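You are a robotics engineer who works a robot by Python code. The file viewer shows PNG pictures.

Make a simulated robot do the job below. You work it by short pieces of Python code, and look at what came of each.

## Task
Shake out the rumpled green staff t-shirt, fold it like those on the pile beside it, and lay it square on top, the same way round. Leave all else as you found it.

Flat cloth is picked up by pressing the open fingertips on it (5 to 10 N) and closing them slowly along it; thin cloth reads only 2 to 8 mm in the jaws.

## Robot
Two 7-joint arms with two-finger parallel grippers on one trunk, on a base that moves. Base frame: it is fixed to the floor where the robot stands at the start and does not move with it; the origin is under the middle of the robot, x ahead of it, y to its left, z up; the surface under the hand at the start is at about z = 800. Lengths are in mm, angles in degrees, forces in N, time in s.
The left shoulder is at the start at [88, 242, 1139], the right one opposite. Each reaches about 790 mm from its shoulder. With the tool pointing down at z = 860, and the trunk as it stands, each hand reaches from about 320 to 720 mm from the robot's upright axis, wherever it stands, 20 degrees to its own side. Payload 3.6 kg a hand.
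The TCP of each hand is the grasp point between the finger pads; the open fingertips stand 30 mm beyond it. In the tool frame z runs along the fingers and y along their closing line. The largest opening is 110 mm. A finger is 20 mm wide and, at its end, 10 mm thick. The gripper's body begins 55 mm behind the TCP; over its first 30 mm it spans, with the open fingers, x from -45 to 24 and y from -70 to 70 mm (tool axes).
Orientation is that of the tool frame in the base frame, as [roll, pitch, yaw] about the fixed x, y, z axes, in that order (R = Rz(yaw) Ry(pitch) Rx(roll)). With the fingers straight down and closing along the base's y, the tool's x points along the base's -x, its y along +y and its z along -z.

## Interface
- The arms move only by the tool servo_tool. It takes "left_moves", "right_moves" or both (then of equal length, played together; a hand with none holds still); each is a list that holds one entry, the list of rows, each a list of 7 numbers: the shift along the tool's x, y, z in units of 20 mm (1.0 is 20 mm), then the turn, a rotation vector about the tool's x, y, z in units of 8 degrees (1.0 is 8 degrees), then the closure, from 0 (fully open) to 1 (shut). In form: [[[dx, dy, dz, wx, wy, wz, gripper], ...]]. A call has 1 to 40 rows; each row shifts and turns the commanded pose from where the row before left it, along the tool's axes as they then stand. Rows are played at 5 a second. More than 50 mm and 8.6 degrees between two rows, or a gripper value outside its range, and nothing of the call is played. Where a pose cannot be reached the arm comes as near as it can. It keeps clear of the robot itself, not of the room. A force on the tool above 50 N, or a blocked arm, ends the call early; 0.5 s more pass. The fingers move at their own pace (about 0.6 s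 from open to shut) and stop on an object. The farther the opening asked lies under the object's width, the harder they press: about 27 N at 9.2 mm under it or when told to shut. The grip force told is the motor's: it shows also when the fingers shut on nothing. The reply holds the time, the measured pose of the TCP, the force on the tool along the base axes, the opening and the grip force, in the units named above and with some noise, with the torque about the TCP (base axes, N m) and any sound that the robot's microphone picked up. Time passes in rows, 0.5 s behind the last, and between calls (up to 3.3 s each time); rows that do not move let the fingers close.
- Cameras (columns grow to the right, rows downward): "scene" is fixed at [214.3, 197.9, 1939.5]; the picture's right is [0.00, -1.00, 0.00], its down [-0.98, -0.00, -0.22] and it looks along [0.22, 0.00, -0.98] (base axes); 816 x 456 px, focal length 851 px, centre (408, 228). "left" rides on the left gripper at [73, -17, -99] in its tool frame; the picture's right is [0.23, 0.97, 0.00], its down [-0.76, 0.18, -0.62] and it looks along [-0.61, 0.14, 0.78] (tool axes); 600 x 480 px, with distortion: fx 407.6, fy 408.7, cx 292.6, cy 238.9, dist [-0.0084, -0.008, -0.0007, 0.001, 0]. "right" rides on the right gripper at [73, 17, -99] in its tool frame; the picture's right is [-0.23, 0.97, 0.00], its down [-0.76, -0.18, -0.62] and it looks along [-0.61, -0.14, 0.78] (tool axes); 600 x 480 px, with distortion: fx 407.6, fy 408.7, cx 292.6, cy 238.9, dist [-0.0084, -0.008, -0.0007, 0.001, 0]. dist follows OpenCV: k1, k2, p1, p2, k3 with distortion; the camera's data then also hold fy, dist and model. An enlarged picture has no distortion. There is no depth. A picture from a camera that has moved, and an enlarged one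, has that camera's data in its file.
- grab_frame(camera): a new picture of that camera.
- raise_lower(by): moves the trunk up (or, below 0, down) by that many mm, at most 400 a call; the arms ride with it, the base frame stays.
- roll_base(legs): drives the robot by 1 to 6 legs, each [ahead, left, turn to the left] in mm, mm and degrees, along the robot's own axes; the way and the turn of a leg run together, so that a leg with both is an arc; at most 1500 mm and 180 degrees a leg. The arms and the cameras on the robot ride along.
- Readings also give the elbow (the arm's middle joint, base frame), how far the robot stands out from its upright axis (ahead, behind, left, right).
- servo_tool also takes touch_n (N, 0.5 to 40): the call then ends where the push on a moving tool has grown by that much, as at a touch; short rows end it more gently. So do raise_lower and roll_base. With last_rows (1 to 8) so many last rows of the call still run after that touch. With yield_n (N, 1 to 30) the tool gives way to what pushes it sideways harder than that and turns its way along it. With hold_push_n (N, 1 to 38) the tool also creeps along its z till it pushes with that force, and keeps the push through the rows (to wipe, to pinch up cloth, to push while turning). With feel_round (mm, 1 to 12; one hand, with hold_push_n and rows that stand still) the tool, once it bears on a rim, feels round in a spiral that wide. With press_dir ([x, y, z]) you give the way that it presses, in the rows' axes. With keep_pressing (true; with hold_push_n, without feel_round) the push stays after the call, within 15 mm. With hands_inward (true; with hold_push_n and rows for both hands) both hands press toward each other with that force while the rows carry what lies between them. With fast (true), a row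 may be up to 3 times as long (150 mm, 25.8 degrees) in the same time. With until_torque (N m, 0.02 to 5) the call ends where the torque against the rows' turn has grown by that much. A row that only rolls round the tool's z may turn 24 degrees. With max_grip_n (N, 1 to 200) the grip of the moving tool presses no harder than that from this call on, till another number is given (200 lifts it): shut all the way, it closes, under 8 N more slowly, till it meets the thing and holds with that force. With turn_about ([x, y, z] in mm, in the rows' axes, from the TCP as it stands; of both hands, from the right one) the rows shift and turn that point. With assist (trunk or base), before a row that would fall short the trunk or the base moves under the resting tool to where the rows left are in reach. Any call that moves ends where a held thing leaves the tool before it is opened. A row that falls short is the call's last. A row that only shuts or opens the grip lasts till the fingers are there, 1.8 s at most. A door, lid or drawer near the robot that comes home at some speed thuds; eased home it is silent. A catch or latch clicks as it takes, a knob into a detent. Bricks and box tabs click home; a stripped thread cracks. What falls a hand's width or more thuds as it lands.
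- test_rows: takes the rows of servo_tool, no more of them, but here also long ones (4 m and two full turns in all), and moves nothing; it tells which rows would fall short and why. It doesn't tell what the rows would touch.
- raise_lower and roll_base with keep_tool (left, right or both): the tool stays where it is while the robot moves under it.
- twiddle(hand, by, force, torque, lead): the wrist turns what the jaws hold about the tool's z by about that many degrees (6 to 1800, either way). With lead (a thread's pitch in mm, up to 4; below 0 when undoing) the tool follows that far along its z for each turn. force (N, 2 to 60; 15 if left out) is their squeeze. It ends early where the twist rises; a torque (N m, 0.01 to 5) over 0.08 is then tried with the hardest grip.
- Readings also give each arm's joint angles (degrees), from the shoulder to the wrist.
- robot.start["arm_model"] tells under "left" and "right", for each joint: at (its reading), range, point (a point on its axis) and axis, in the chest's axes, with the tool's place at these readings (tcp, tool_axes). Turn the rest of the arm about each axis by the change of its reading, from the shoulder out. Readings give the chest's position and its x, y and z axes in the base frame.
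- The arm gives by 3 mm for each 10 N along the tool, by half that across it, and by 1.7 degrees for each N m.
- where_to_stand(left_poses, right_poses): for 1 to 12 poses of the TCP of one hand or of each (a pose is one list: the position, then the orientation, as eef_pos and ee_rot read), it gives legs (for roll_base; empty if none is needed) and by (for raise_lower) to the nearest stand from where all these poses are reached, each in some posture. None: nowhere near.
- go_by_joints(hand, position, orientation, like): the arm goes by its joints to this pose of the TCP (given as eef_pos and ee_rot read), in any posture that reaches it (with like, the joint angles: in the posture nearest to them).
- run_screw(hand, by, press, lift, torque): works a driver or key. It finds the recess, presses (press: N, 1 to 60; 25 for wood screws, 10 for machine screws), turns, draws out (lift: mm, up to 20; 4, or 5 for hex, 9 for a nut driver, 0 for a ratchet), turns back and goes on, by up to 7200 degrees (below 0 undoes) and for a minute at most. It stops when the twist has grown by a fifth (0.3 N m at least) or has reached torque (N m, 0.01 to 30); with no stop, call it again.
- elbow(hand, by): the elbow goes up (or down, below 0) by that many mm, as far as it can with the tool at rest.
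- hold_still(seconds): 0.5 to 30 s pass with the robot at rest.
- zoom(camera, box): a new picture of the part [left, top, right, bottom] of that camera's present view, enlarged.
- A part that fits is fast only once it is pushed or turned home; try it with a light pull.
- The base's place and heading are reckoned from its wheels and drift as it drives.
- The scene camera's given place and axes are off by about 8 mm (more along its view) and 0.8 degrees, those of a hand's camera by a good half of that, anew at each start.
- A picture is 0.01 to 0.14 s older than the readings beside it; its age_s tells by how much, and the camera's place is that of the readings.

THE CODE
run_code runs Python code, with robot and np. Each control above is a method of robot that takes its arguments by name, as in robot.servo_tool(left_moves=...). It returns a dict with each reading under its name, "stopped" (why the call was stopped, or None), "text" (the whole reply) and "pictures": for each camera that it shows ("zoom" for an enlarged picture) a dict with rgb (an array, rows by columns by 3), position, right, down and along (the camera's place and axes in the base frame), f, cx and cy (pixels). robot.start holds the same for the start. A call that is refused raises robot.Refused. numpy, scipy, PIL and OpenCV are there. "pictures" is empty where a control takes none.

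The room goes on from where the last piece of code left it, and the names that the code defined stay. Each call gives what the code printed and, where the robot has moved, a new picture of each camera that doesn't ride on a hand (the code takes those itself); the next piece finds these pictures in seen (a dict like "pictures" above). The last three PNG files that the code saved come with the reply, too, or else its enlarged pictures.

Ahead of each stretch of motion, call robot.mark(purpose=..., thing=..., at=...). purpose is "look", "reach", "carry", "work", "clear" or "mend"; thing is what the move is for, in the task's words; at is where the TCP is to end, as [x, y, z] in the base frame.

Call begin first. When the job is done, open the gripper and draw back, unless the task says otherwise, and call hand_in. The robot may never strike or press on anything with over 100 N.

Request:
begin()

```text
The code runs in /workdir/runs/start0.
time: 0.0
left_eef_pos: [298.2, 383.8, 1012.5]
left_ee_rot: [179.9, 0.2, 180.0]
left_wrist_force: [0.0, 0.0, 0.0]
left_wrist_torque: [0.0, 0.0, 0.0]
left_grip_width: 110.0
left_finger_force: 0.1
left_joint angles: [27.2, 130.5, -22.3, 140.1, 135.8, -71.3, 49.0]
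left_elbow: [60.0, 486.0, 1333.0]
right_eef_pos: [446.8, 58.9, 1076.2]
right_ee_rot: [179.9, 0.3, -179.6]
right_wrist_force: [0.0, 0.0, 0.0]
right_wrist_torque: [0.0, 0.0, 0.0]
right_grip_width: 110.0
right_finger_force: 0.1
right_joint angles: [123.3, 1.9, -93.1, 84.4, -103.1, 109.3, -133.7]
right_elbow: [378.0, -223.1, 1256.0]
trunk travel left (down, up): [-256.0, 508.0]
robot x, y, heading: [3.8, -1.2, 0.0]
stands out: [510.0, 310.0, 560.0, 300.0]
chest position: [69.0, 0.3, 1142.2]
chest axes: [[0.9816, 0.0, -0.1907], [0.0, 1.0, -0.0002], [0.1907, 0.0002, 0.9816]]
at 0 s; pictures: scene
```

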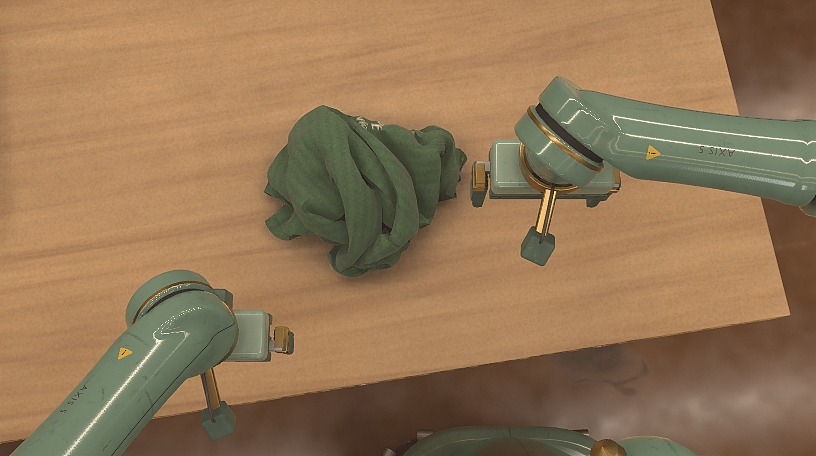

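```python
import numpy as np, json
from PIL import Image
print(robot.start.keys())
print(robot.start['arm_model'])
print([m for m in dir(robot) if not m.startswith('_')])
for c in ['left','right']:
    r=robot.grab_frame(camera=c)
    p=r['pictures'][c]
    print({k:v for k,v in p.items() if k!='rgb'})
    Image.fromarray(p['rgb']).save(f'{c}.png')
r=robot.zoom(camera='scene',box=[230,80,510,300])
p=r['pictures']['zoom']
print({k:v for k,v in p.items() if k!='rgb'}, p['rgb'].shape)
Image.fromarray(p['rgb']).save('z.png')
```

```text
dict_keys(['stopped', 'text', 'time', 'left_eef_pos', 'left_ee_rot', 'left_wrist_force', 'left_wrist_torque', 'left_grip_width', 'left_finger_force', 'left_joint angles', 'left_elbow', 'right_eef_pos', 'right_ee_rot', 'right_wrist_force', 'right_wrist_torque', 'right_grip_width', 'right_finger_force', 'right_joint angles', 'right_elbow', 'trunk travel left (down, up)', 'robot x, y, heading', 'stands out', 'chest position', 'chest axes', 'pictures', 'arm_model'])
{'left': {'at': [27.24, 130.47, -22.27, 140.1, 135.78, -71.26, 49.02], 'range': [[-66.0, 170.0], [-23.0, 147.0], [-147.0, 147.0], [2.0, 144.0], [-164.0, 164.0], [-164.0, 164.0], [-172.0, 172.0]], 'point': [[19.4, 173.4, 0.2], [19.4, 241.5, 0.2], [-8.4, 312.7, 54.2], [-45.6, 486.0, 185.2], [47.7, 466.5, 168.9], [212.3, 383.1, 103.2], [223.0, 383.2, 49.3]], 'axis': [[0.0, -1.0, -0.0002], [0.8889, -0.0001, 0.4582], [0.2974, -0.7606, -0.5771], [-0.0143, 0.6008, -0.7992], [-0.8406, 0.4257, 0.3351], [-0.7386, -0.5686, 0.3623], [-0.1944, -0.0022, 0.9809]], 'slides': [False, False, False, False, False, False, False], 'tcp': [249.2, 383.5, -83.1], 'tool_axes': [[-0.9809, 0.0006, -0.1944], [0.0002, 1.0, 0.0023], [0.1944, 0.0022, -0.9809]]}, 'right': {'at': [123.25, 1.88, -93.1, 84.4, -103.06,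 109.25, -133.71], 'range': [[-66.0, 170.0], [-23.0, 147.0], [-147.0, 147.0], [2.0, 144.0], [-164.0, 164.0], [-164.0, 164.0], [-172.0, 172.0]], 'point': [[19.4, -173.9, 0.1], [19.4, -241.9, 0.1], [97.6, -245.0, 51.5], [281.8, -223.1, 170.5], [318.6, -135.7, 188.9], [345.7, 58.2, 194.1], [356.5, 58.3, 140.2]], 'axis': [[0.0, -1.0, -0.0002], [0.5487, 0.0002, -0.836], [0.8356, -0.0329, 0.5484], [-0.5464, 0.0539, 0.8358], [0.1383, 0.99, 0.0266], [-0.5207, 0.5944, -0.6128], [0.1958, 0.0019, -0.9807]], 'slides': [False, False, False, False, False, False, False], 'tcp': [382.9, 58.6, 7.8], 'tool_axes': [[-0.9806, -0.0078, -0.1958], [-0.0081, 1.0, 0.0004], [0.1958, 0.0019, -0.9807]]}}
['Refused', 'start']
{'position': array([ 225.2,  367.1, 1111.3]), 'right': array([-0.2268,  0.9739,  0.0011]), 'down': array([0.7591, 0.1761, 0.6267]), 'along': array([ 0.6101,  0.143 , -0.7792]), 'f': 407.6, 'cx': 292.6, 'cy': 238.9, 'fy': 408.7, 'dist': array([-0.0084, -0.008 , -0.0007,  0.001 ,  0.    ]), 'model': 'radial', 'age_s': 0.098}
{'position': array([ 373. ,   75.2, 1175. ]), 'right': array([0.2194, 0.9756, 0.0031]), 'down': array([ 0.7597, -0.1728,  0.6269]), 'along': array([ 0.6122, -0.1351, -0.7791]), 'f': 407.6, 'cx': 292.6, 'cy': 238.9, 'fy': 408.7, 'dist': array([-0.0084, -0.008 , -0.0007,  0.001 ,  0.    ]), 'model': 'radial', 'age_s': 0.102}
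{'position': array([ 214.3,  197.9, 1939.5]), 'right': array([ 0.0041, -1.    ,  0.    ]), 'down': array([-0.9761, -0.004 , -0.2174]), 'along': array([ 2.174e-01,  9.000e-04, -9.761e-01]), 'f': 1763.7, 'cx': 486.8, 'cy': 306.8, 'age_s': 0.095} (456, 816, 3)
at 0 s; pictures: left.png, right.png, z.png
```

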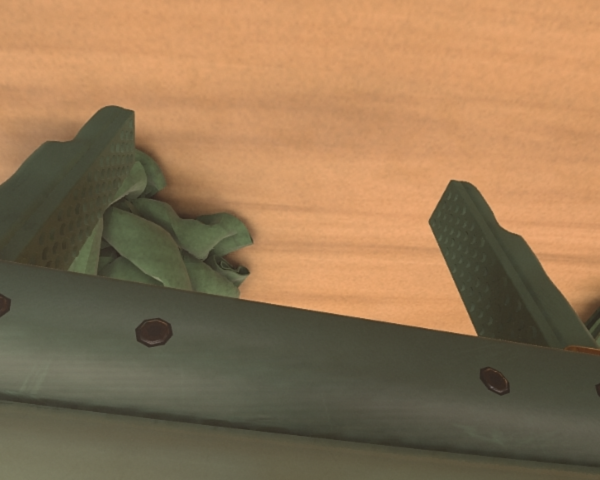

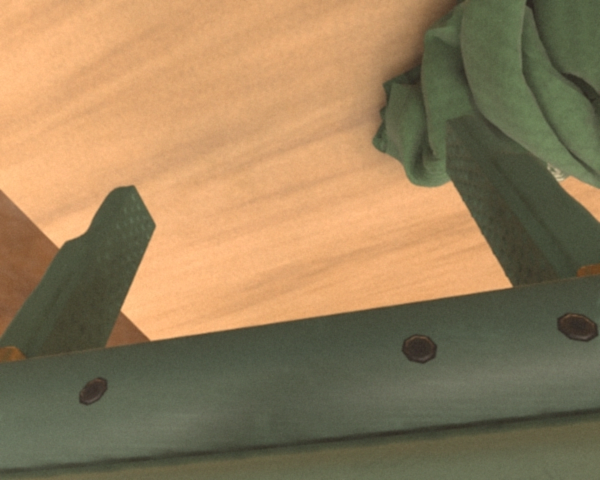

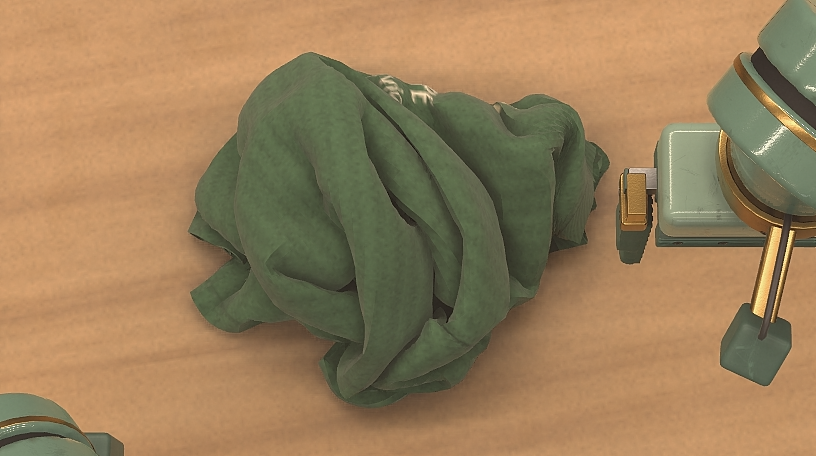

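```python
import cv2
from scipy.spatial.transform import Rotation as Rot
np.set_printoptions(precision=1,suppress=True,linewidth=150)
def ray(p,u,v):
    fx=p['f']; fy=p.get('fy',fx)
    if 'dist' in p and p['dist'] is not None:
        K=np.array([[fx,0,p['cx']],[0,fy,p['cy']],[0,0,1.]])
        x,y=cv2.undistortPoints(np.array([[[u,v]]],float),K,np.array(p['dist'],float))[0,0]
    else:
        x=(u-p['cx'])/fx; y=(v-p['cy'])/fy
    d=np.array(p['along'])+x*np.array(p['right'])+y*np.array(p['down'])
    return np.array(p['position'],float),d/np.linalg.norm(d)
def px2w(p,u,v,z=800):
    o,d=ray(p,u,v); return o+d*(z-o[2])/d[2]
def w2px(p,P):
    d=np.array(P,float)-np.array(p['position'])
    zc=d@np.array(p['along']); x=d@np.array(p['right'])/zc; y=d@np.array(p['down'])/zc
    if 'dist' in p and p['dist'] is not None:
        k1,k2,p1,p2,k3=p['dist']; r2=x*x+y*y; s=1+k1*r2+k2*r2*r2+k3*r2**3
        x,y=x*s+2*p1*x*y+p2*(r2+2*x*x), y*s+p1*(r2+2*y*y)+2*p2*x*y
    return np.stack([p['cx']+p['f']*x,p['cy']+p.get('fy',p['f'])*y],-1)
S0=robot.start['pictures']['scene']
for uv in [(0,441),(790,315),(711,0),(0,0),(0,228),(816,0),(816,456),(0,456),(365,190),(265,190),(466,160),(325,105),(355,277)]:
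    print(uv,px2w(S0,*uv))
L0=robot.grab_frame(camera='left')['pictures']['left']
print(px2w(L0,595,320))
r=robot.zoom(camera='scene',box=[0,0,300,300]); Image.fromarray(r['pictures']['zoom']['rgb']).save('z1.png')
r=robot.zoom(camera='left',box=[500,260,600,360]); Image.fromarray(r['pictures']['zoom']['rgb']).save('z2.png')
r=robot.zoom(camera='scene',box=[255,90,475,290]); Image.fromarray(r['pictures']['zoom']['rgb']).save('z3.png')
```

```text
(0, 441) [182.3 728.  800. ]
(790, 315) [ 350.6 -314.   800. ]
(711, 0) [ 810.7 -241.7  800. ]
(0, 0) [806.5 795.6 800. ]
(0, 228) [465.8 758.7 800. ]
(816, 0) [ 811.4 -394.9  800. ]
(816, 456) [ 167.8 -330.5  800. ]
(0, 456) [163.5 725.9 800. ]
(365, 190) [521.8 258.8 800. ]
(265, 190) [521.2 397.3 800. ]
(466, 160) [565.7 118.3 800. ]
(325, 105) [646.3 317.3 800. ]
(355, 277) [399.8 270.5 800. ]
[507.8 798.6 800. ]
at 0 s; pictures: z1.png, z2.png, z3.png
```

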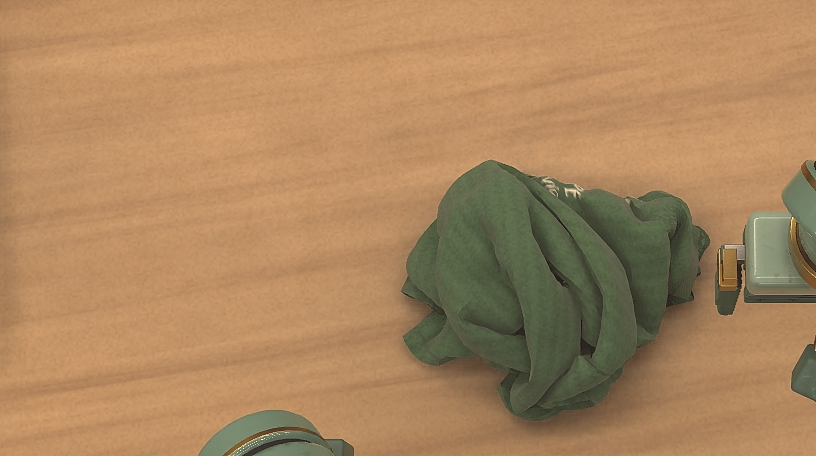

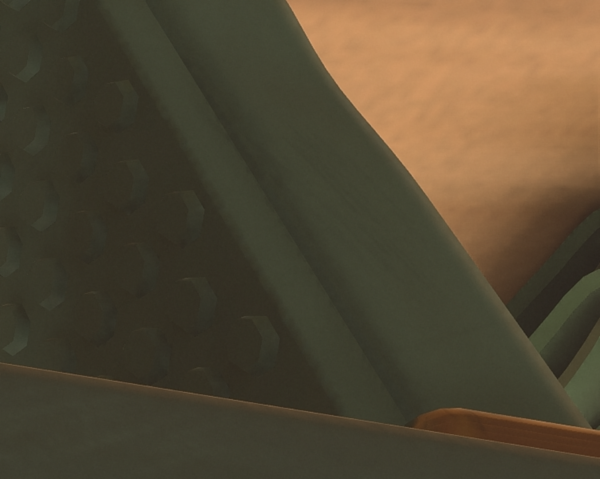

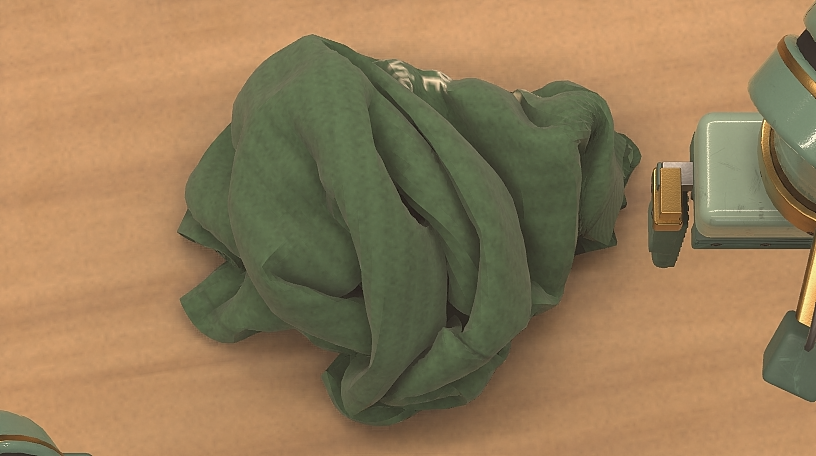

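```python
ST={k:v for k,v in robot.start.items()}
def upd(r):
    for k,v in r.items():
        if k not in('pictures',): ST[k]=v
    return r
def brief(r=None):
    r=r or ST
    print('t',r.get('time'),'stopped',r.get('stopped'))
    for h in('left','right'):
        if h+'_eef_pos' in r:
            print(h,r[h+'_eef_pos'],r[h+'_ee_rot'],'F',r[h+'_wrist_force'],'w',r[h+'_grip_width'],'gf',r[h+'_finger_force'],'J',r[h+'_joint angles'],'el',r[h+'_elbow'])
    print('base',r.get('robot x, y, heading'),'trunk',r.get('trunk travel left (down, up)'),'chest',r.get('chest position'))
TH=np.radians(9.0)
RT=Rot.from_euler('z',9.0,degrees=True)
def T2B(p): return RT.apply(np.array(p,float))
def B2T(p): return RT.inv().apply(np.array(p,float))
robot.mark(purpose='reach',thing='rumpled green t-shirt',at=[208,594,1012])
r=upd(robot.roll_base(legs=[[-13,170,9]]))
print(r['text'])
```

```text
time: 2.3
left_eef_pos: [210.2, 599.0, 1012.5]
left_ee_rot: [179.9, 0.1, -171.2]
left_wrist_force: [0.1, 0.1, 0.0]
left_wrist_torque: [-0.01, 0.01, 0.01]
left_grip_width: 110.0
left_finger_force: 0.0
left_joint angles: [27.2, 130.5, -22.3, 140.1, 135.8, -71.3, 49.0]
left_elbow: [-42.1, 664.0, 1333.0]
right_eef_pos: [407.1, 301.0, 1076.2]
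right_ee_rot: [179.9, 0.2, -170.7]
right_wrist_force: [0.2, -0.4, -0.1]
right_wrist_torque: [0.06, 0.03, 0.01]
right_grip_width: 110.0
right_finger_force: 0.1
right_joint angles: [123.3, 1.9, -93.1, 84.4, -103.0, 109.3, -133.7]
right_elbow: [382.0, 12.1, 1256.0]
trunk travel left (down, up): [-256.0, 508.0]
robot x, y, heading: [-27.1, 175.7, 8.9]
stands out: [510.0, 290.0, 560.0, 300.0]
chest position: [42.9, 184.4, 1142.4]
chest axes: [[0.9699, 0.1515, -0.1909], [-0.1543, 0.988, 0.0001], [0.1886, 0.0293, 0.9816]]
at 2 s; pictures: scene
```

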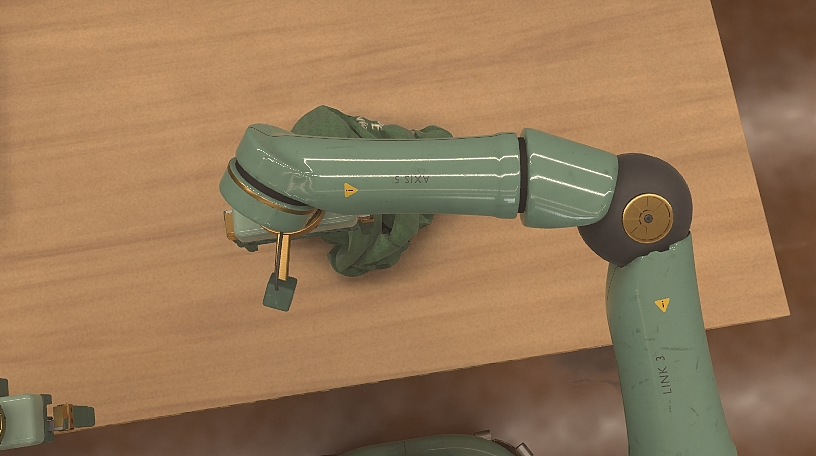

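```python
from scipy.interpolate import CubicSpline, PchipInterpolator
from scipy.spatial.transform import Slerp
RD=Rot.from_matrix(np.diag([-1.,1,-1]))
def ori(yaw=0,pitch=0,roll=0):
    # table frame: yaw about z; pitch>0 swings fingers forward (away from camera side); roll>0 swings fingers to +y
    return RT*Rot.from_euler('z',yaw,degrees=True)*Rot.from_euler('y',-pitch,degrees=True)*Rot.from_euler('x',roll,degrees=True)*RD
def cur(h):
    return np.array(ST[h+'_eef_pos'],float),Rot.from_euler('xyz',ST[h+'_ee_rot'],degrees=True)
def curT(h): return B2T(cur(h)[0])
G={'left':0.0,'right':0.0}
def rows_from(h,P,Rs,gs,start=None):
    p,R=start or cur(h); rows=[]
    for q,Q,g in zip(P,Rs,gs):
        d=R.inv().apply(q-p)/20; w=np.degrees((R.inv()*Q).as_rotvec())/8
        rows.append([*map(float,d),*map(float,w),float(np.clip(g,0,1))]); p,R=q,Q
    return rows
def dense(h,wps,start=None,g0=None):
    # wps: list of (posT or None, Rot or None, grip or None)
    p,R=start or cur(h); P=[p];Rs=[R];gs=[G[h] if g0 is None else g0]
    for w in wps:
        P.append(P[-1] if w[0] is None else T2B(w[0])); Rs.append(Rs[-1] if len(w)<2 or w[1] is None else w[1]); gs.append(gs[-1] if len(w)<3 or w[2] is None else w[2])
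    return np.array(P),Rs,np.array(gs)
def plan(left=None,right=None,step=40,astep=7.5,n=None,ease=True,lin=False):
    D={h:dense(h,w) for h,w in(('left',left),('right',right)) if w}
    m=len(next(iter(D.values()))[0])-1
    assert all(len(d[0])-1==m for d in D.values())
    seg=np.array([max(max(np.linalg.norm(d[0][i+1]-d[0][i])/step,np.degrees((d[1][i].inv()*d[1][i+1]).magnitude())/astep) for d in D.values()) for i in range(m)])
    seg=np.maximum(seg,0.3); T=np.r_[0,np.cumsum(seg)]
    N=n or int(np.ceil(T[-1]))+(1 if ease and T[-1]>2 else 0)
    while True:
        w=np.ones(N)
        if ease and N>=4: w[0]=w[-1]=0.55
        t=np.minimum(np.cumsum(w)/w.sum()*T[-1],T[-1]); out={}; ok=True
        for h,(P,Rs,gs) in D.items():
            PP=np.stack([np.interp(t,T,P[:,k]) for k in range(3)],1) if (lin or m==1) else PchipInterpolator(T,P)(t)
            RR=Slerp(T,Rot.concatenate(Rs))(t); rows=rows_from(h,PP,list(RR),np.interp(t,T,gs)); a=np.array(rows)
            if np.linalg.norm(a[:,:3],axis=1).max()*20>max(49.5,step*1.2) or np.linalg.norm(a[:,3:6],axis=1).max()*8>max(8.5,astep*1.1): ok=False
            out[h+'_moves']=[rows]
        if ok: return out
        N+=1
def play(mv,show=True,**kw):
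    N=len(next(iter(mv.values()))[0]); r=None
    for i in range(0,N,40):
        r=upd(robot.servo_tool(**{k:[v[0][i:i+40]] for k,v in mv.items()},**kw))
        for k,v in mv.items(): G[k[:-6]]=v[0][i:i+40][-1][6]
        if r['stopped']: break
    if show: rep(r)
    return r
def rep(r):
    print('t',r['time'],'stopped:',r['stopped'])
    for h in('left','right'):
        if h+'_eef_pos' in r:
            print(' ',h,'T',curT(h),'rot',r[h+'_ee_rot'],'F',r[h+'_wrist_force'],'w',r[h+'_grip_width'],'gf',r[h+'_finger_force'],'J',r[h+'_joint angles'],'elT',B2T(r[h+'_elbow']))
    known=('time','left_','right_','trunk travel','robot x','stands out','chest')
    for l in r['text'].split('\n'):
        if not l.startswith(known): print('  >',l)
def test(mv):
    r=robot.test_rows(**mv); print(len(next(iter(mv.values()))[0]),'rows:',r['text']); return r
def mark(purpose,thing,atT): robot.mark(purpose=purpose,thing=thing,at=[float(round(x)) for x in T2B(atT)])
def shot(c,name=None,scale=1):
    p=robot.grab_frame(camera=c)['pictures'][c]
    im=Image.fromarray(p['rgb'])
    if scale!=1: im=im.resize((int(im.width*scale),int(im.height*scale)),Image.LANCZOS)
    if name!='': im.save(name or c+'.png')
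    return p
def zoom(c,box,name='z.png'):
    p=robot.zoom(camera=c,box=[int(b) for b in box])['pictures']['zoom']
    if name: Image.fromarray(p['rgb']).save(name)
    return p
def pxT(p,u,v,z=800): return B2T(px2w(p,u,v,z))
def Tpx(p,P): return w2px(p,T2B(P))
R1=shot('right'); L1=shot('left')
print(curT('left'),curT('right'))
mv=plan(left=[([480,730,1230],ori(22,12))]); test(mv)
```

```text
[ 301.3  558.7 1012.5] [ 449.2  233.6 1076.2]
10 rows: every row is in reach
at 2 s; pictures: scene, right.png, left.png
```

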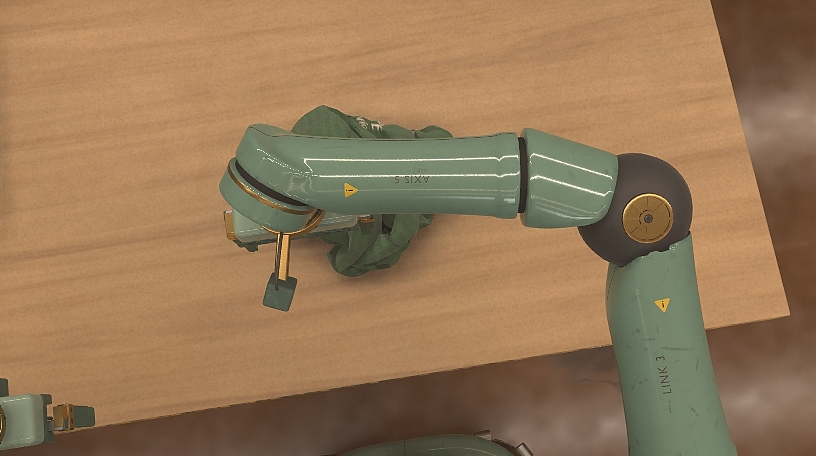

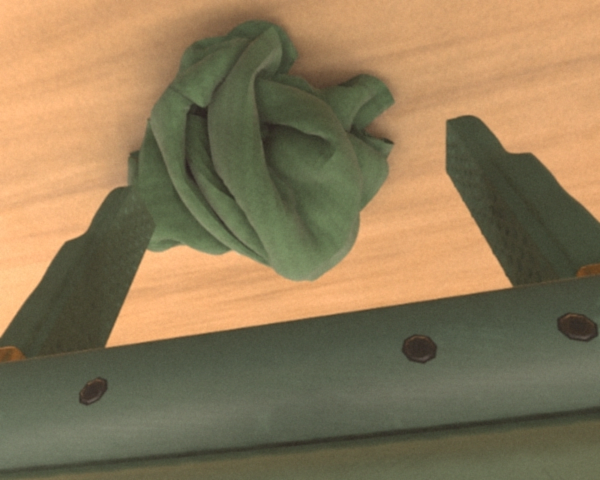

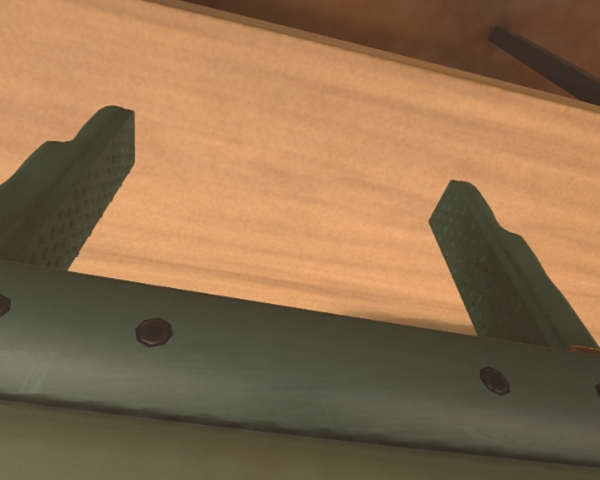

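```python
mark('look','pile of folded t-shirts',[500,760,1200])
mv=plan(left=[([500,760,1200],ori(18,12))])
r=play(mv)
LP=shot('left','')
Image.fromarray(LP['rgb'][::-1,::-1]).resize((1200,960),Image.LANCZOS).save('left.png')
```

```text
t 4.8 stopped: None
  left T [ 499.6  759.7 1199.8] rot [-179.9, 12.0, -153.1] F [0.0, 0.2, 0.0] w 110.0 gf 0.0 J [-12.7, 128.5, 20.0, 57.1, 158.5, -108.8, 38.3] elT [ 196.9  655.2 1313. ]
  right T [ 448.8  233.8 1076.5] rot [179.9, 0.3, -170.7] F [0.2, -0.1, -0.2] w 110.0 gf 0.0 J [123.3, 1.9, -93.1, 84.4, -103.0, 109.3, -133.7] elT [ 379.2  -47.8 1256. ]
  > left joints allow a turn about the tool's z of: [250.0, -140.0]
at 5 s; pictures: scene, left.png
```

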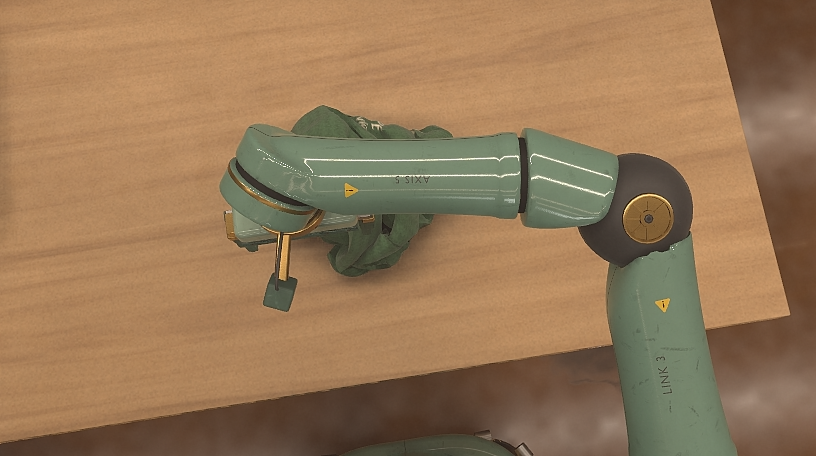

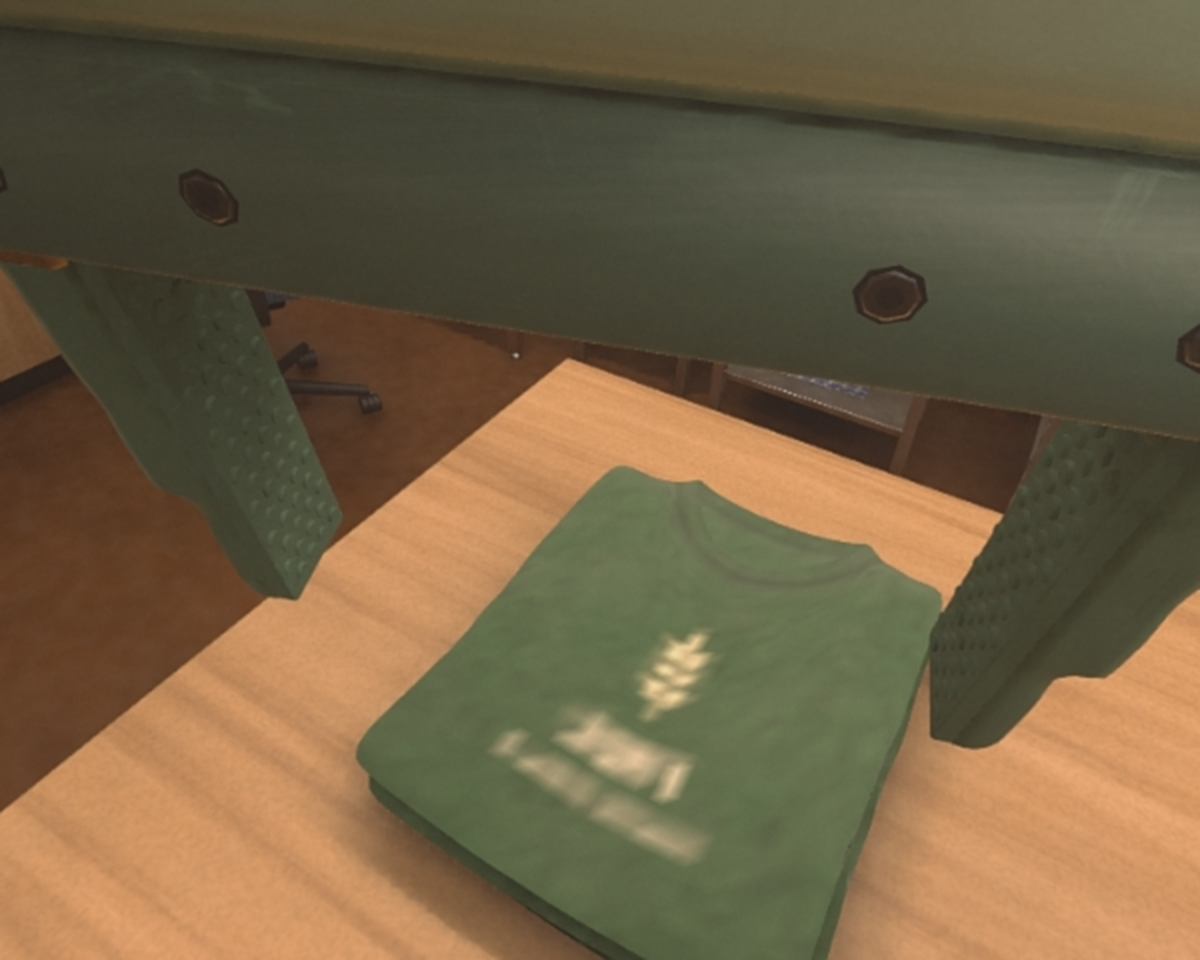

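```python
from PIL import ImageDraw
def ortho(p,u0,u1,v0,v1,z=800,s=1.5,name='o.png',grid=50,pts=None):
    H=int((u1-u0)*s); W=int((v1-v0)*s)
    uu,vv=np.meshgrid(u1-(np.arange(H)+.5)/s,v1-(np.arange(W)+.5)/s,indexing='ij')
    P=np.stack([uu,vv,np.full_like(uu,z)],-1).reshape(-1,3)
    q=Tpx(p,P).reshape(H,W,2).astype(np.float32)
    im=cv2.remap(p['rgb'],q[...,0],q[...,1],cv2.INTER_CUBIC)
    raw=im.copy()
    im=Image.fromarray(im); d=ImageDraw.Draw(im,'RGBA')
    if grid:
        for u in range(int(np.ceil(u0/grid))*grid,int(u1)+1,grid):
            y=(u1-u)*s; d.line([0,y,W,y],fill=(255,255,255,55)); d.text((2,y+1),str(u),fill=(0,0,255,255))
        for v in range(int(np.ceil(v0/grid))*grid,int(v1)+1,grid):
            x=(v1-v)*s; d.line([x,0,x,H],fill=(255,255,255,55)); d.text((x+2,2),str(v),fill=(0,0,255,255))
    for a in pts or []:
        x=(v1-a[1])*s;y=(u1-a[0])*s; d.ellipse([x-4,y-4,x+4,y+4],outline=(255,0,0,255),width=2)
    if name: im.save(name)
    return raw
ortho(LP,500,1050,620,1150,z=840,s=1.8)
def rp(u,v): return (599-(u/2-0.25),479-(v/2-0.25))
for z in (820,840,860):
    print(z,[pxT(LP,*rp(*a),z)[:2] for a in [(355,755),(615,465),(942,592),(812,958),(640,958),(697,481),(868,545)]])
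print('table',[pxT(LP,*rp(*a),800)[:2] for a in [(0,812),(568,358),(1000,512)]])
z=zoom('left',[100,0,440,272],'')
Image.fromarray(z['rgb'][::-1,::-1]).resize((1200,960),Image.LANCZOS).save('z.png')
```

```text
820 [array([588.3, 977.2]), array([926.8, 989.7]), array([934.9, 696. ]), array([628.1, 691.8]), array([580.4, 769.5]), array([948.5, 917.4]), array([954.2, 761.8])]
840 [array([580.9, 965.9]), array([904.7, 977.9]), array([912.5, 696.9]), array([619. , 692.9]), array([573.4, 767.2]), array([925.5, 908.6]), array([931. , 759.8])]
860 [array([573.5, 954.6]), array([882.6, 966. ]), array([890.1, 697.7]), array([609.9, 693.9]), array([566.3, 764.8]), array([902.5, 899.9]), array([907.7, 757.8])]
table [array([ 453.6, 1138.8]), array([1084.2, 1143. ]), array([1089.6,  672.9])]
at 5 s; pictures: o.png, z.png
```

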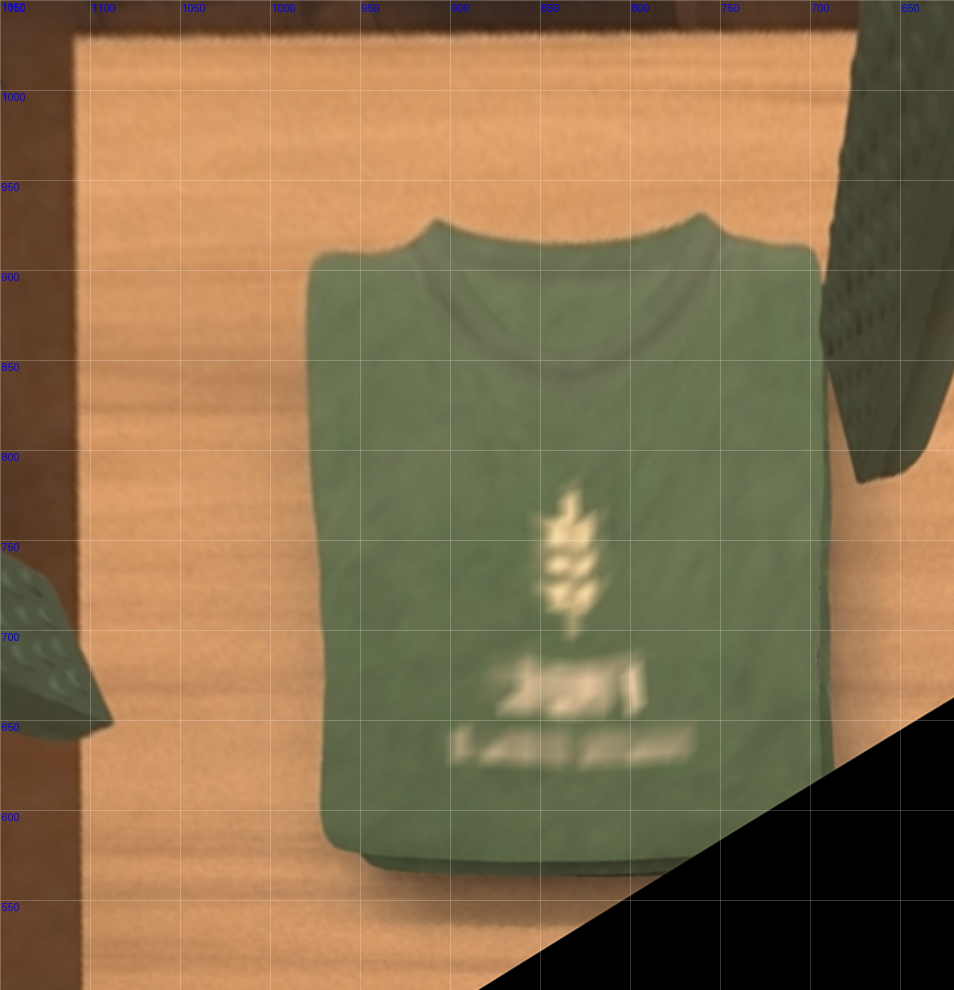

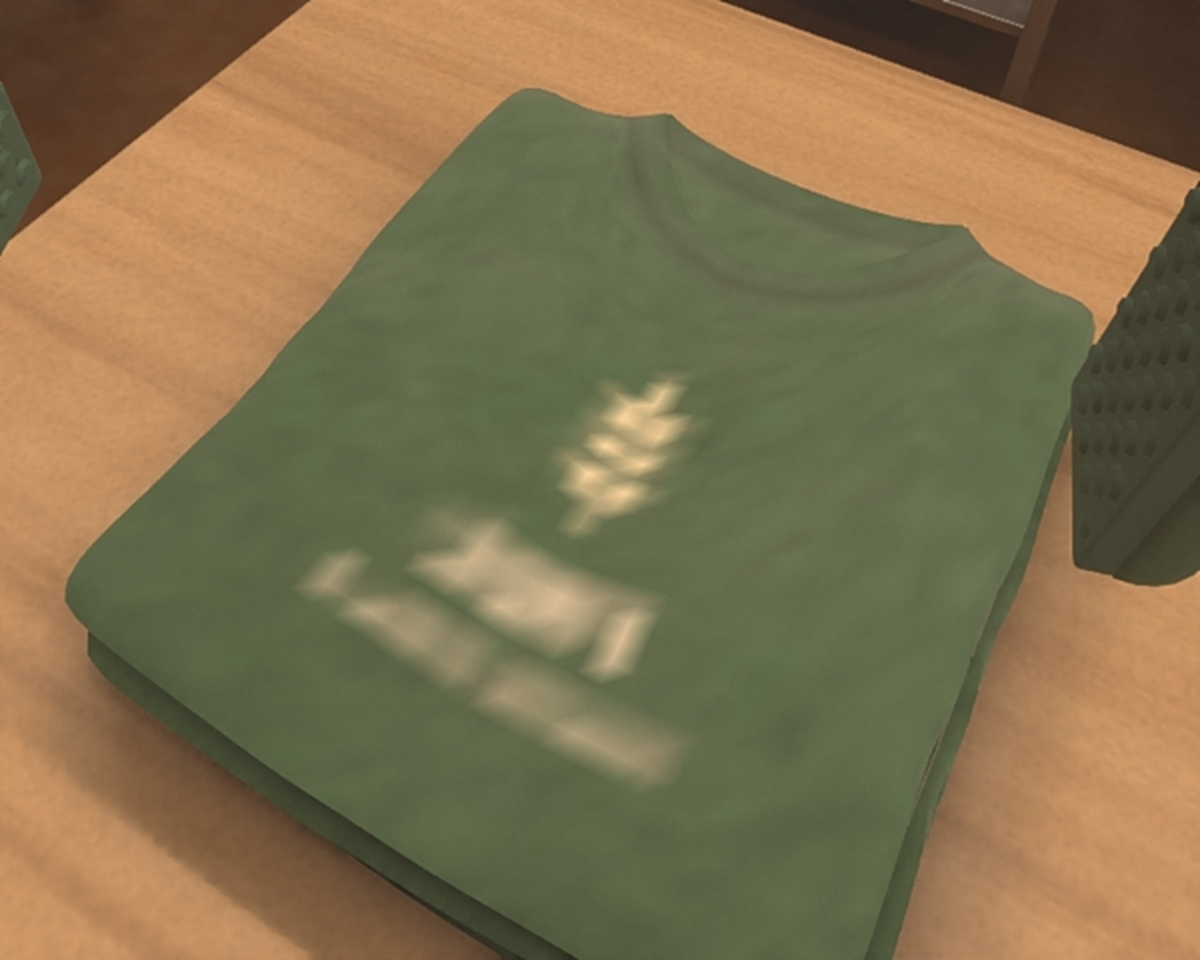

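```python
def zr(c,box,name,size=None):
    z=zoom(c,box,'')
    im=Image.fromarray(z['rgb'][::-1,::-1])
    if size: im=im.resize(size,Image.LANCZOS)
    im.save(name); return z
z1=zr('right',[110,10,410,290],'z1.png',(1000,800))
z2=zr('right',[290,55,415,175],'z2.png',(1000,800))
z3=zr('right',[170,10,320,110],'z3.png',(1000,800))
def pose(pT,R): return [*map(float,T2B(pT)),*map(float,R.as_euler('xyz',degrees=True))]
for u in (750,820,900,980):
  for pit in (0,30):
    try:
        r=robot.where_to_stand(left_poses=[pose([u,480,830],ori(0,pit))],right_poses=[pose([u,-120,830],ori(0,pit))]); print(u,pit,r['text'])
    except Exception as e: print(e)
```

```text
750 0 legs: [[225.0, 0.0, 0.0]]
by: 0.0
750 30 legs: [[75.0, 0.0, 0.0]]
by: -100.0
820 0 legs: [[225.0, 0.0, 0.0]]
by: 0.0
820 30 legs: [[225.0, 0.0, 0.0]]
by: 0.0
900 0 legs: [[1200.0, 0.0, 0.0]]
by: 0.0
900 30 legs: [[225.0, 0.0, 0.0]]
by: 0.0
980 0 legs: [[1200.0, 0.0, 0.0]]
by: 0.0
980 30 legs: [[1200.0, 0.0, 0.0]]
by: 0.0
at 5 s; pictures: scene, z1.png, z2.png, z3.png
```

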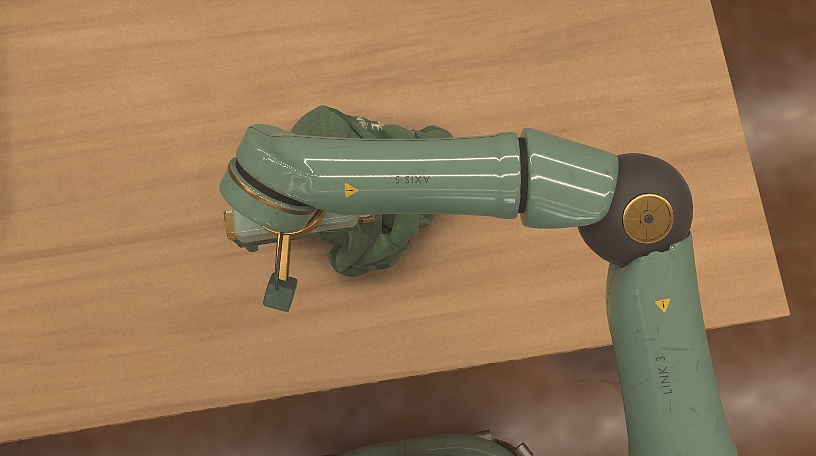

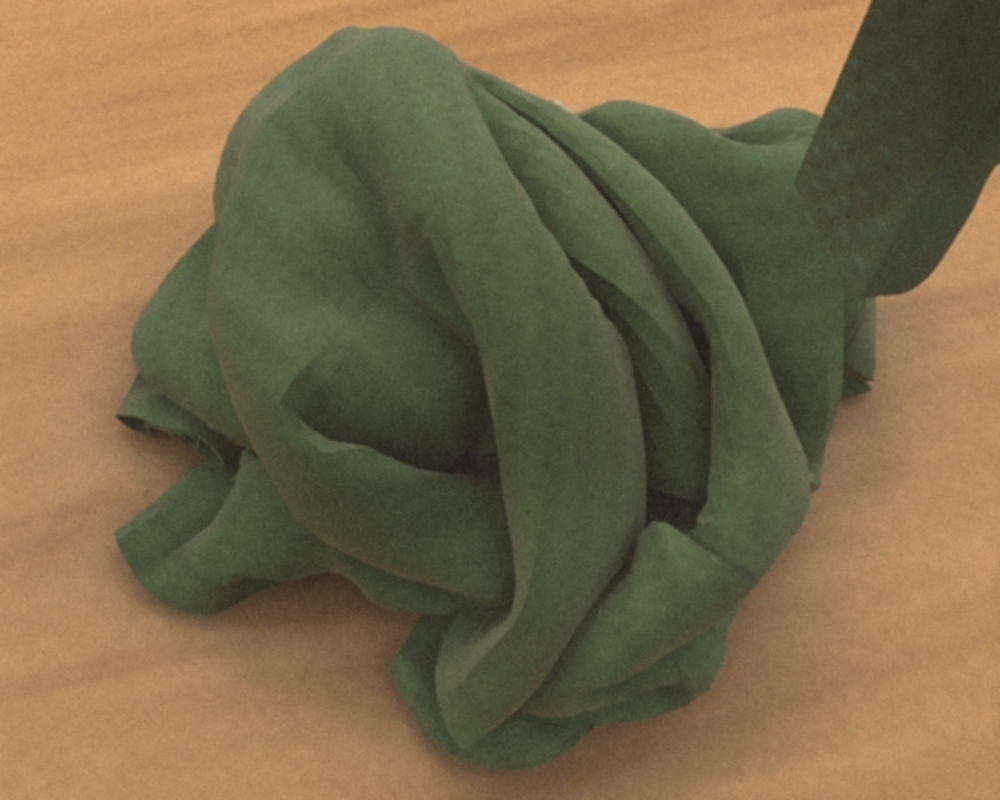

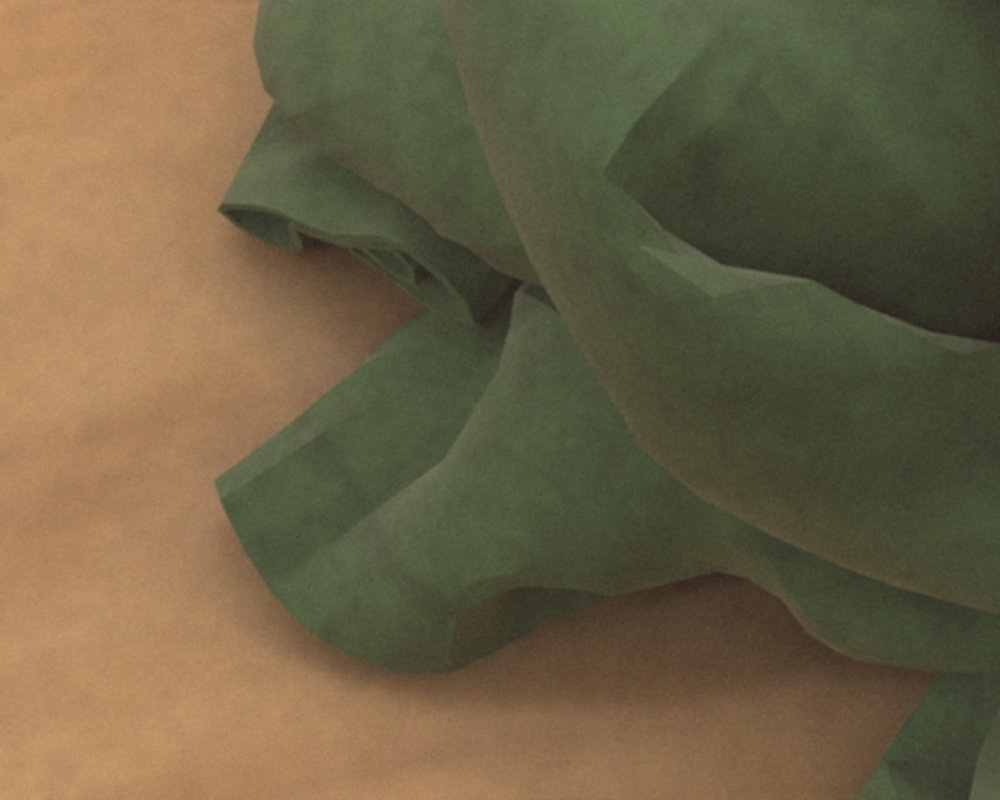

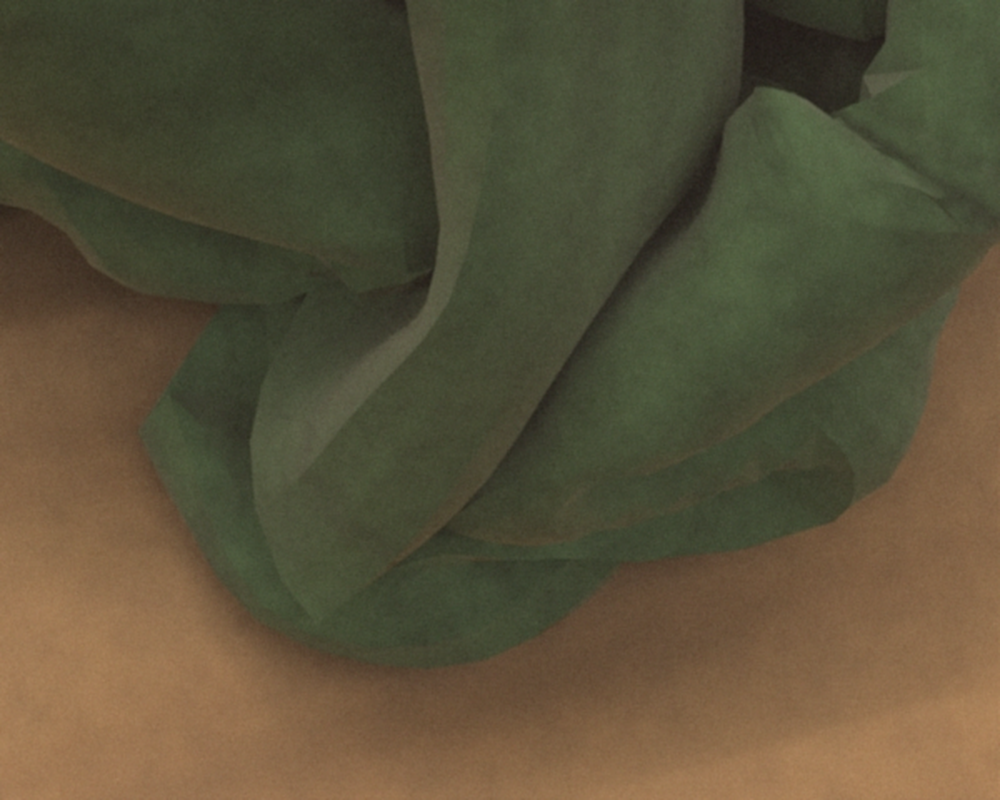

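```python
def tri(*obs):
    A=np.zeros((3,3));b=np.zeros(3);L=[]
    for p,u,v in obs:
        o,d=ray(p,u,v); M=np.eye(3)-np.outer(d,d); A+=M;b+=M@o;L.append((o,M))
    X=np.linalg.solve(A,b); return B2T(X),[round(float(np.linalg.norm(M@(X-o))),1) for o,M in L]
def unr(z,u,v,size=(1000,800)):
    H,W=z['rgb'].shape[:2]; return (z,W-1-((u+.5)*W/size[0]-.5),H-1-((v+.5)*H/size[1]-.5))
def s3(u,v): return (S0,365+(u-408)/2.28,190+(v-228)/2.28)
print('tab1',tri(s3(180,300),unr(z1,116,533)))
print('tab2',tri(s3(178,232),unr(z1,117,415)))
print('near',tri(s3(349,414),unr(z1,462,748)))
print('fold',tri(s3(258,266),unr(z1,284,402)))
print('r',tri(s3(617,245),unr(z1,871,388)))
ortho(S0,380,760,-20,400,z=815,s=2.5,name='o.png')
ortho(R1,380,760,-20,400,z=815,s=2.5,name='o2.png')
```

```text
tab1 (array([534.4, 315.3, 792.9]), [1.8, 1.8])
tab2 (array([576. , 311.4, 795.6]), [1.6, 1.6])
near (array([437.3, 222. , 849.5]), [1.6, 1.6])
fold (array([519.6, 254.6, 894. ]), [4.0, 4.0])
r (array([523.4,  50.4, 806. ]), [1.1, 1.1])
at 5 s; pictures: o.png, o2.png
```

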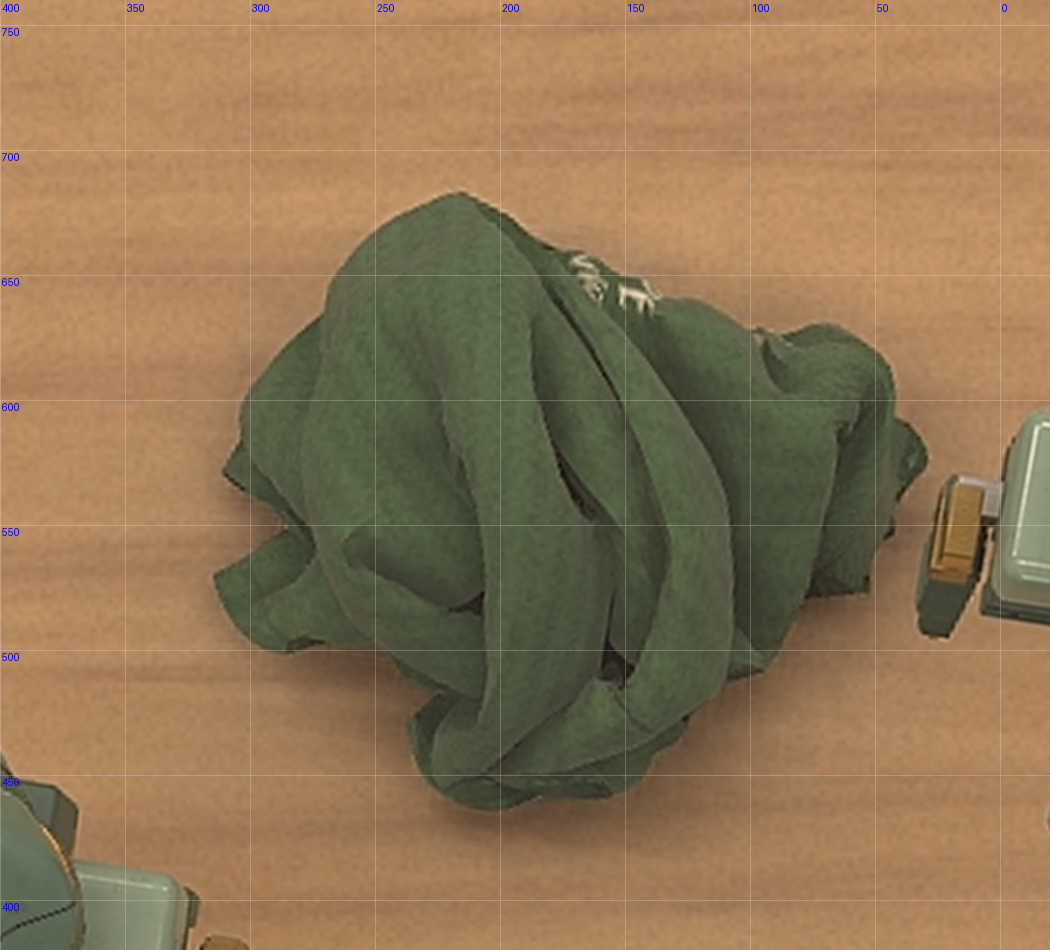

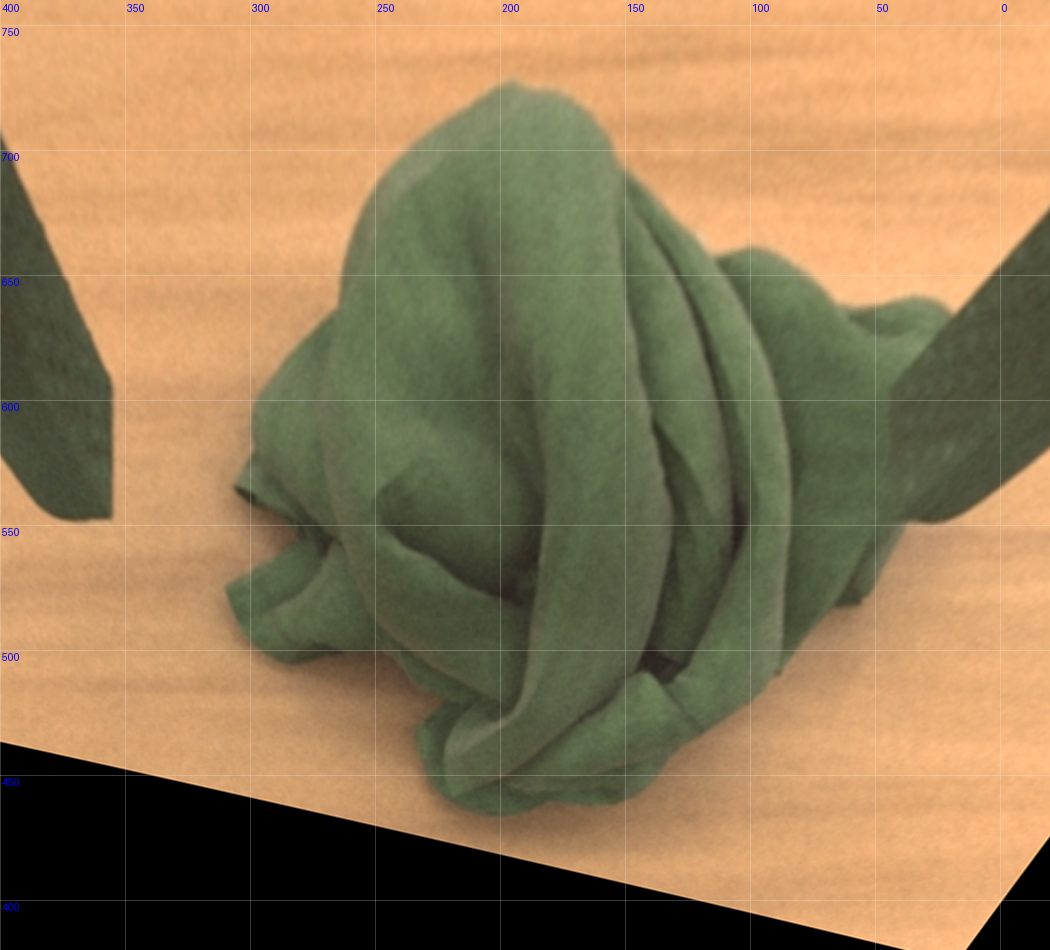

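```python
mv=plan(left=[([510,560,1090],ori(-30,4)),([520,365,950],ori(-75,0))],right=[([510,90,1040],ori(38)),([555,-10,950],ori(75))])
t=test(mv)
if 'every row' in t['text']:
    mark('reach','corners of the rumpled t-shirt',[520,365,950])
    r=play(mv)
    L2=shot('left','');R2=shot('right','')
    zl=zr('left',[110,0,470,288],'left.png',(1000,800)); zrr=zr('right',[130,0,490,288],'right.png',(1000,800))
```

```text
14 rows: right hand would fall short: row 7, 8, 9, 10, 11, 12, 13, 14 (row 7: joint 7 at its end (1 is at the shoulder); short by 22.0 mm and 6.0 degrees; another posture of the arm reaches the last pose; with assist the robot looks for a place from which the rows are in reach)
at 5 s; pictures: scene
```

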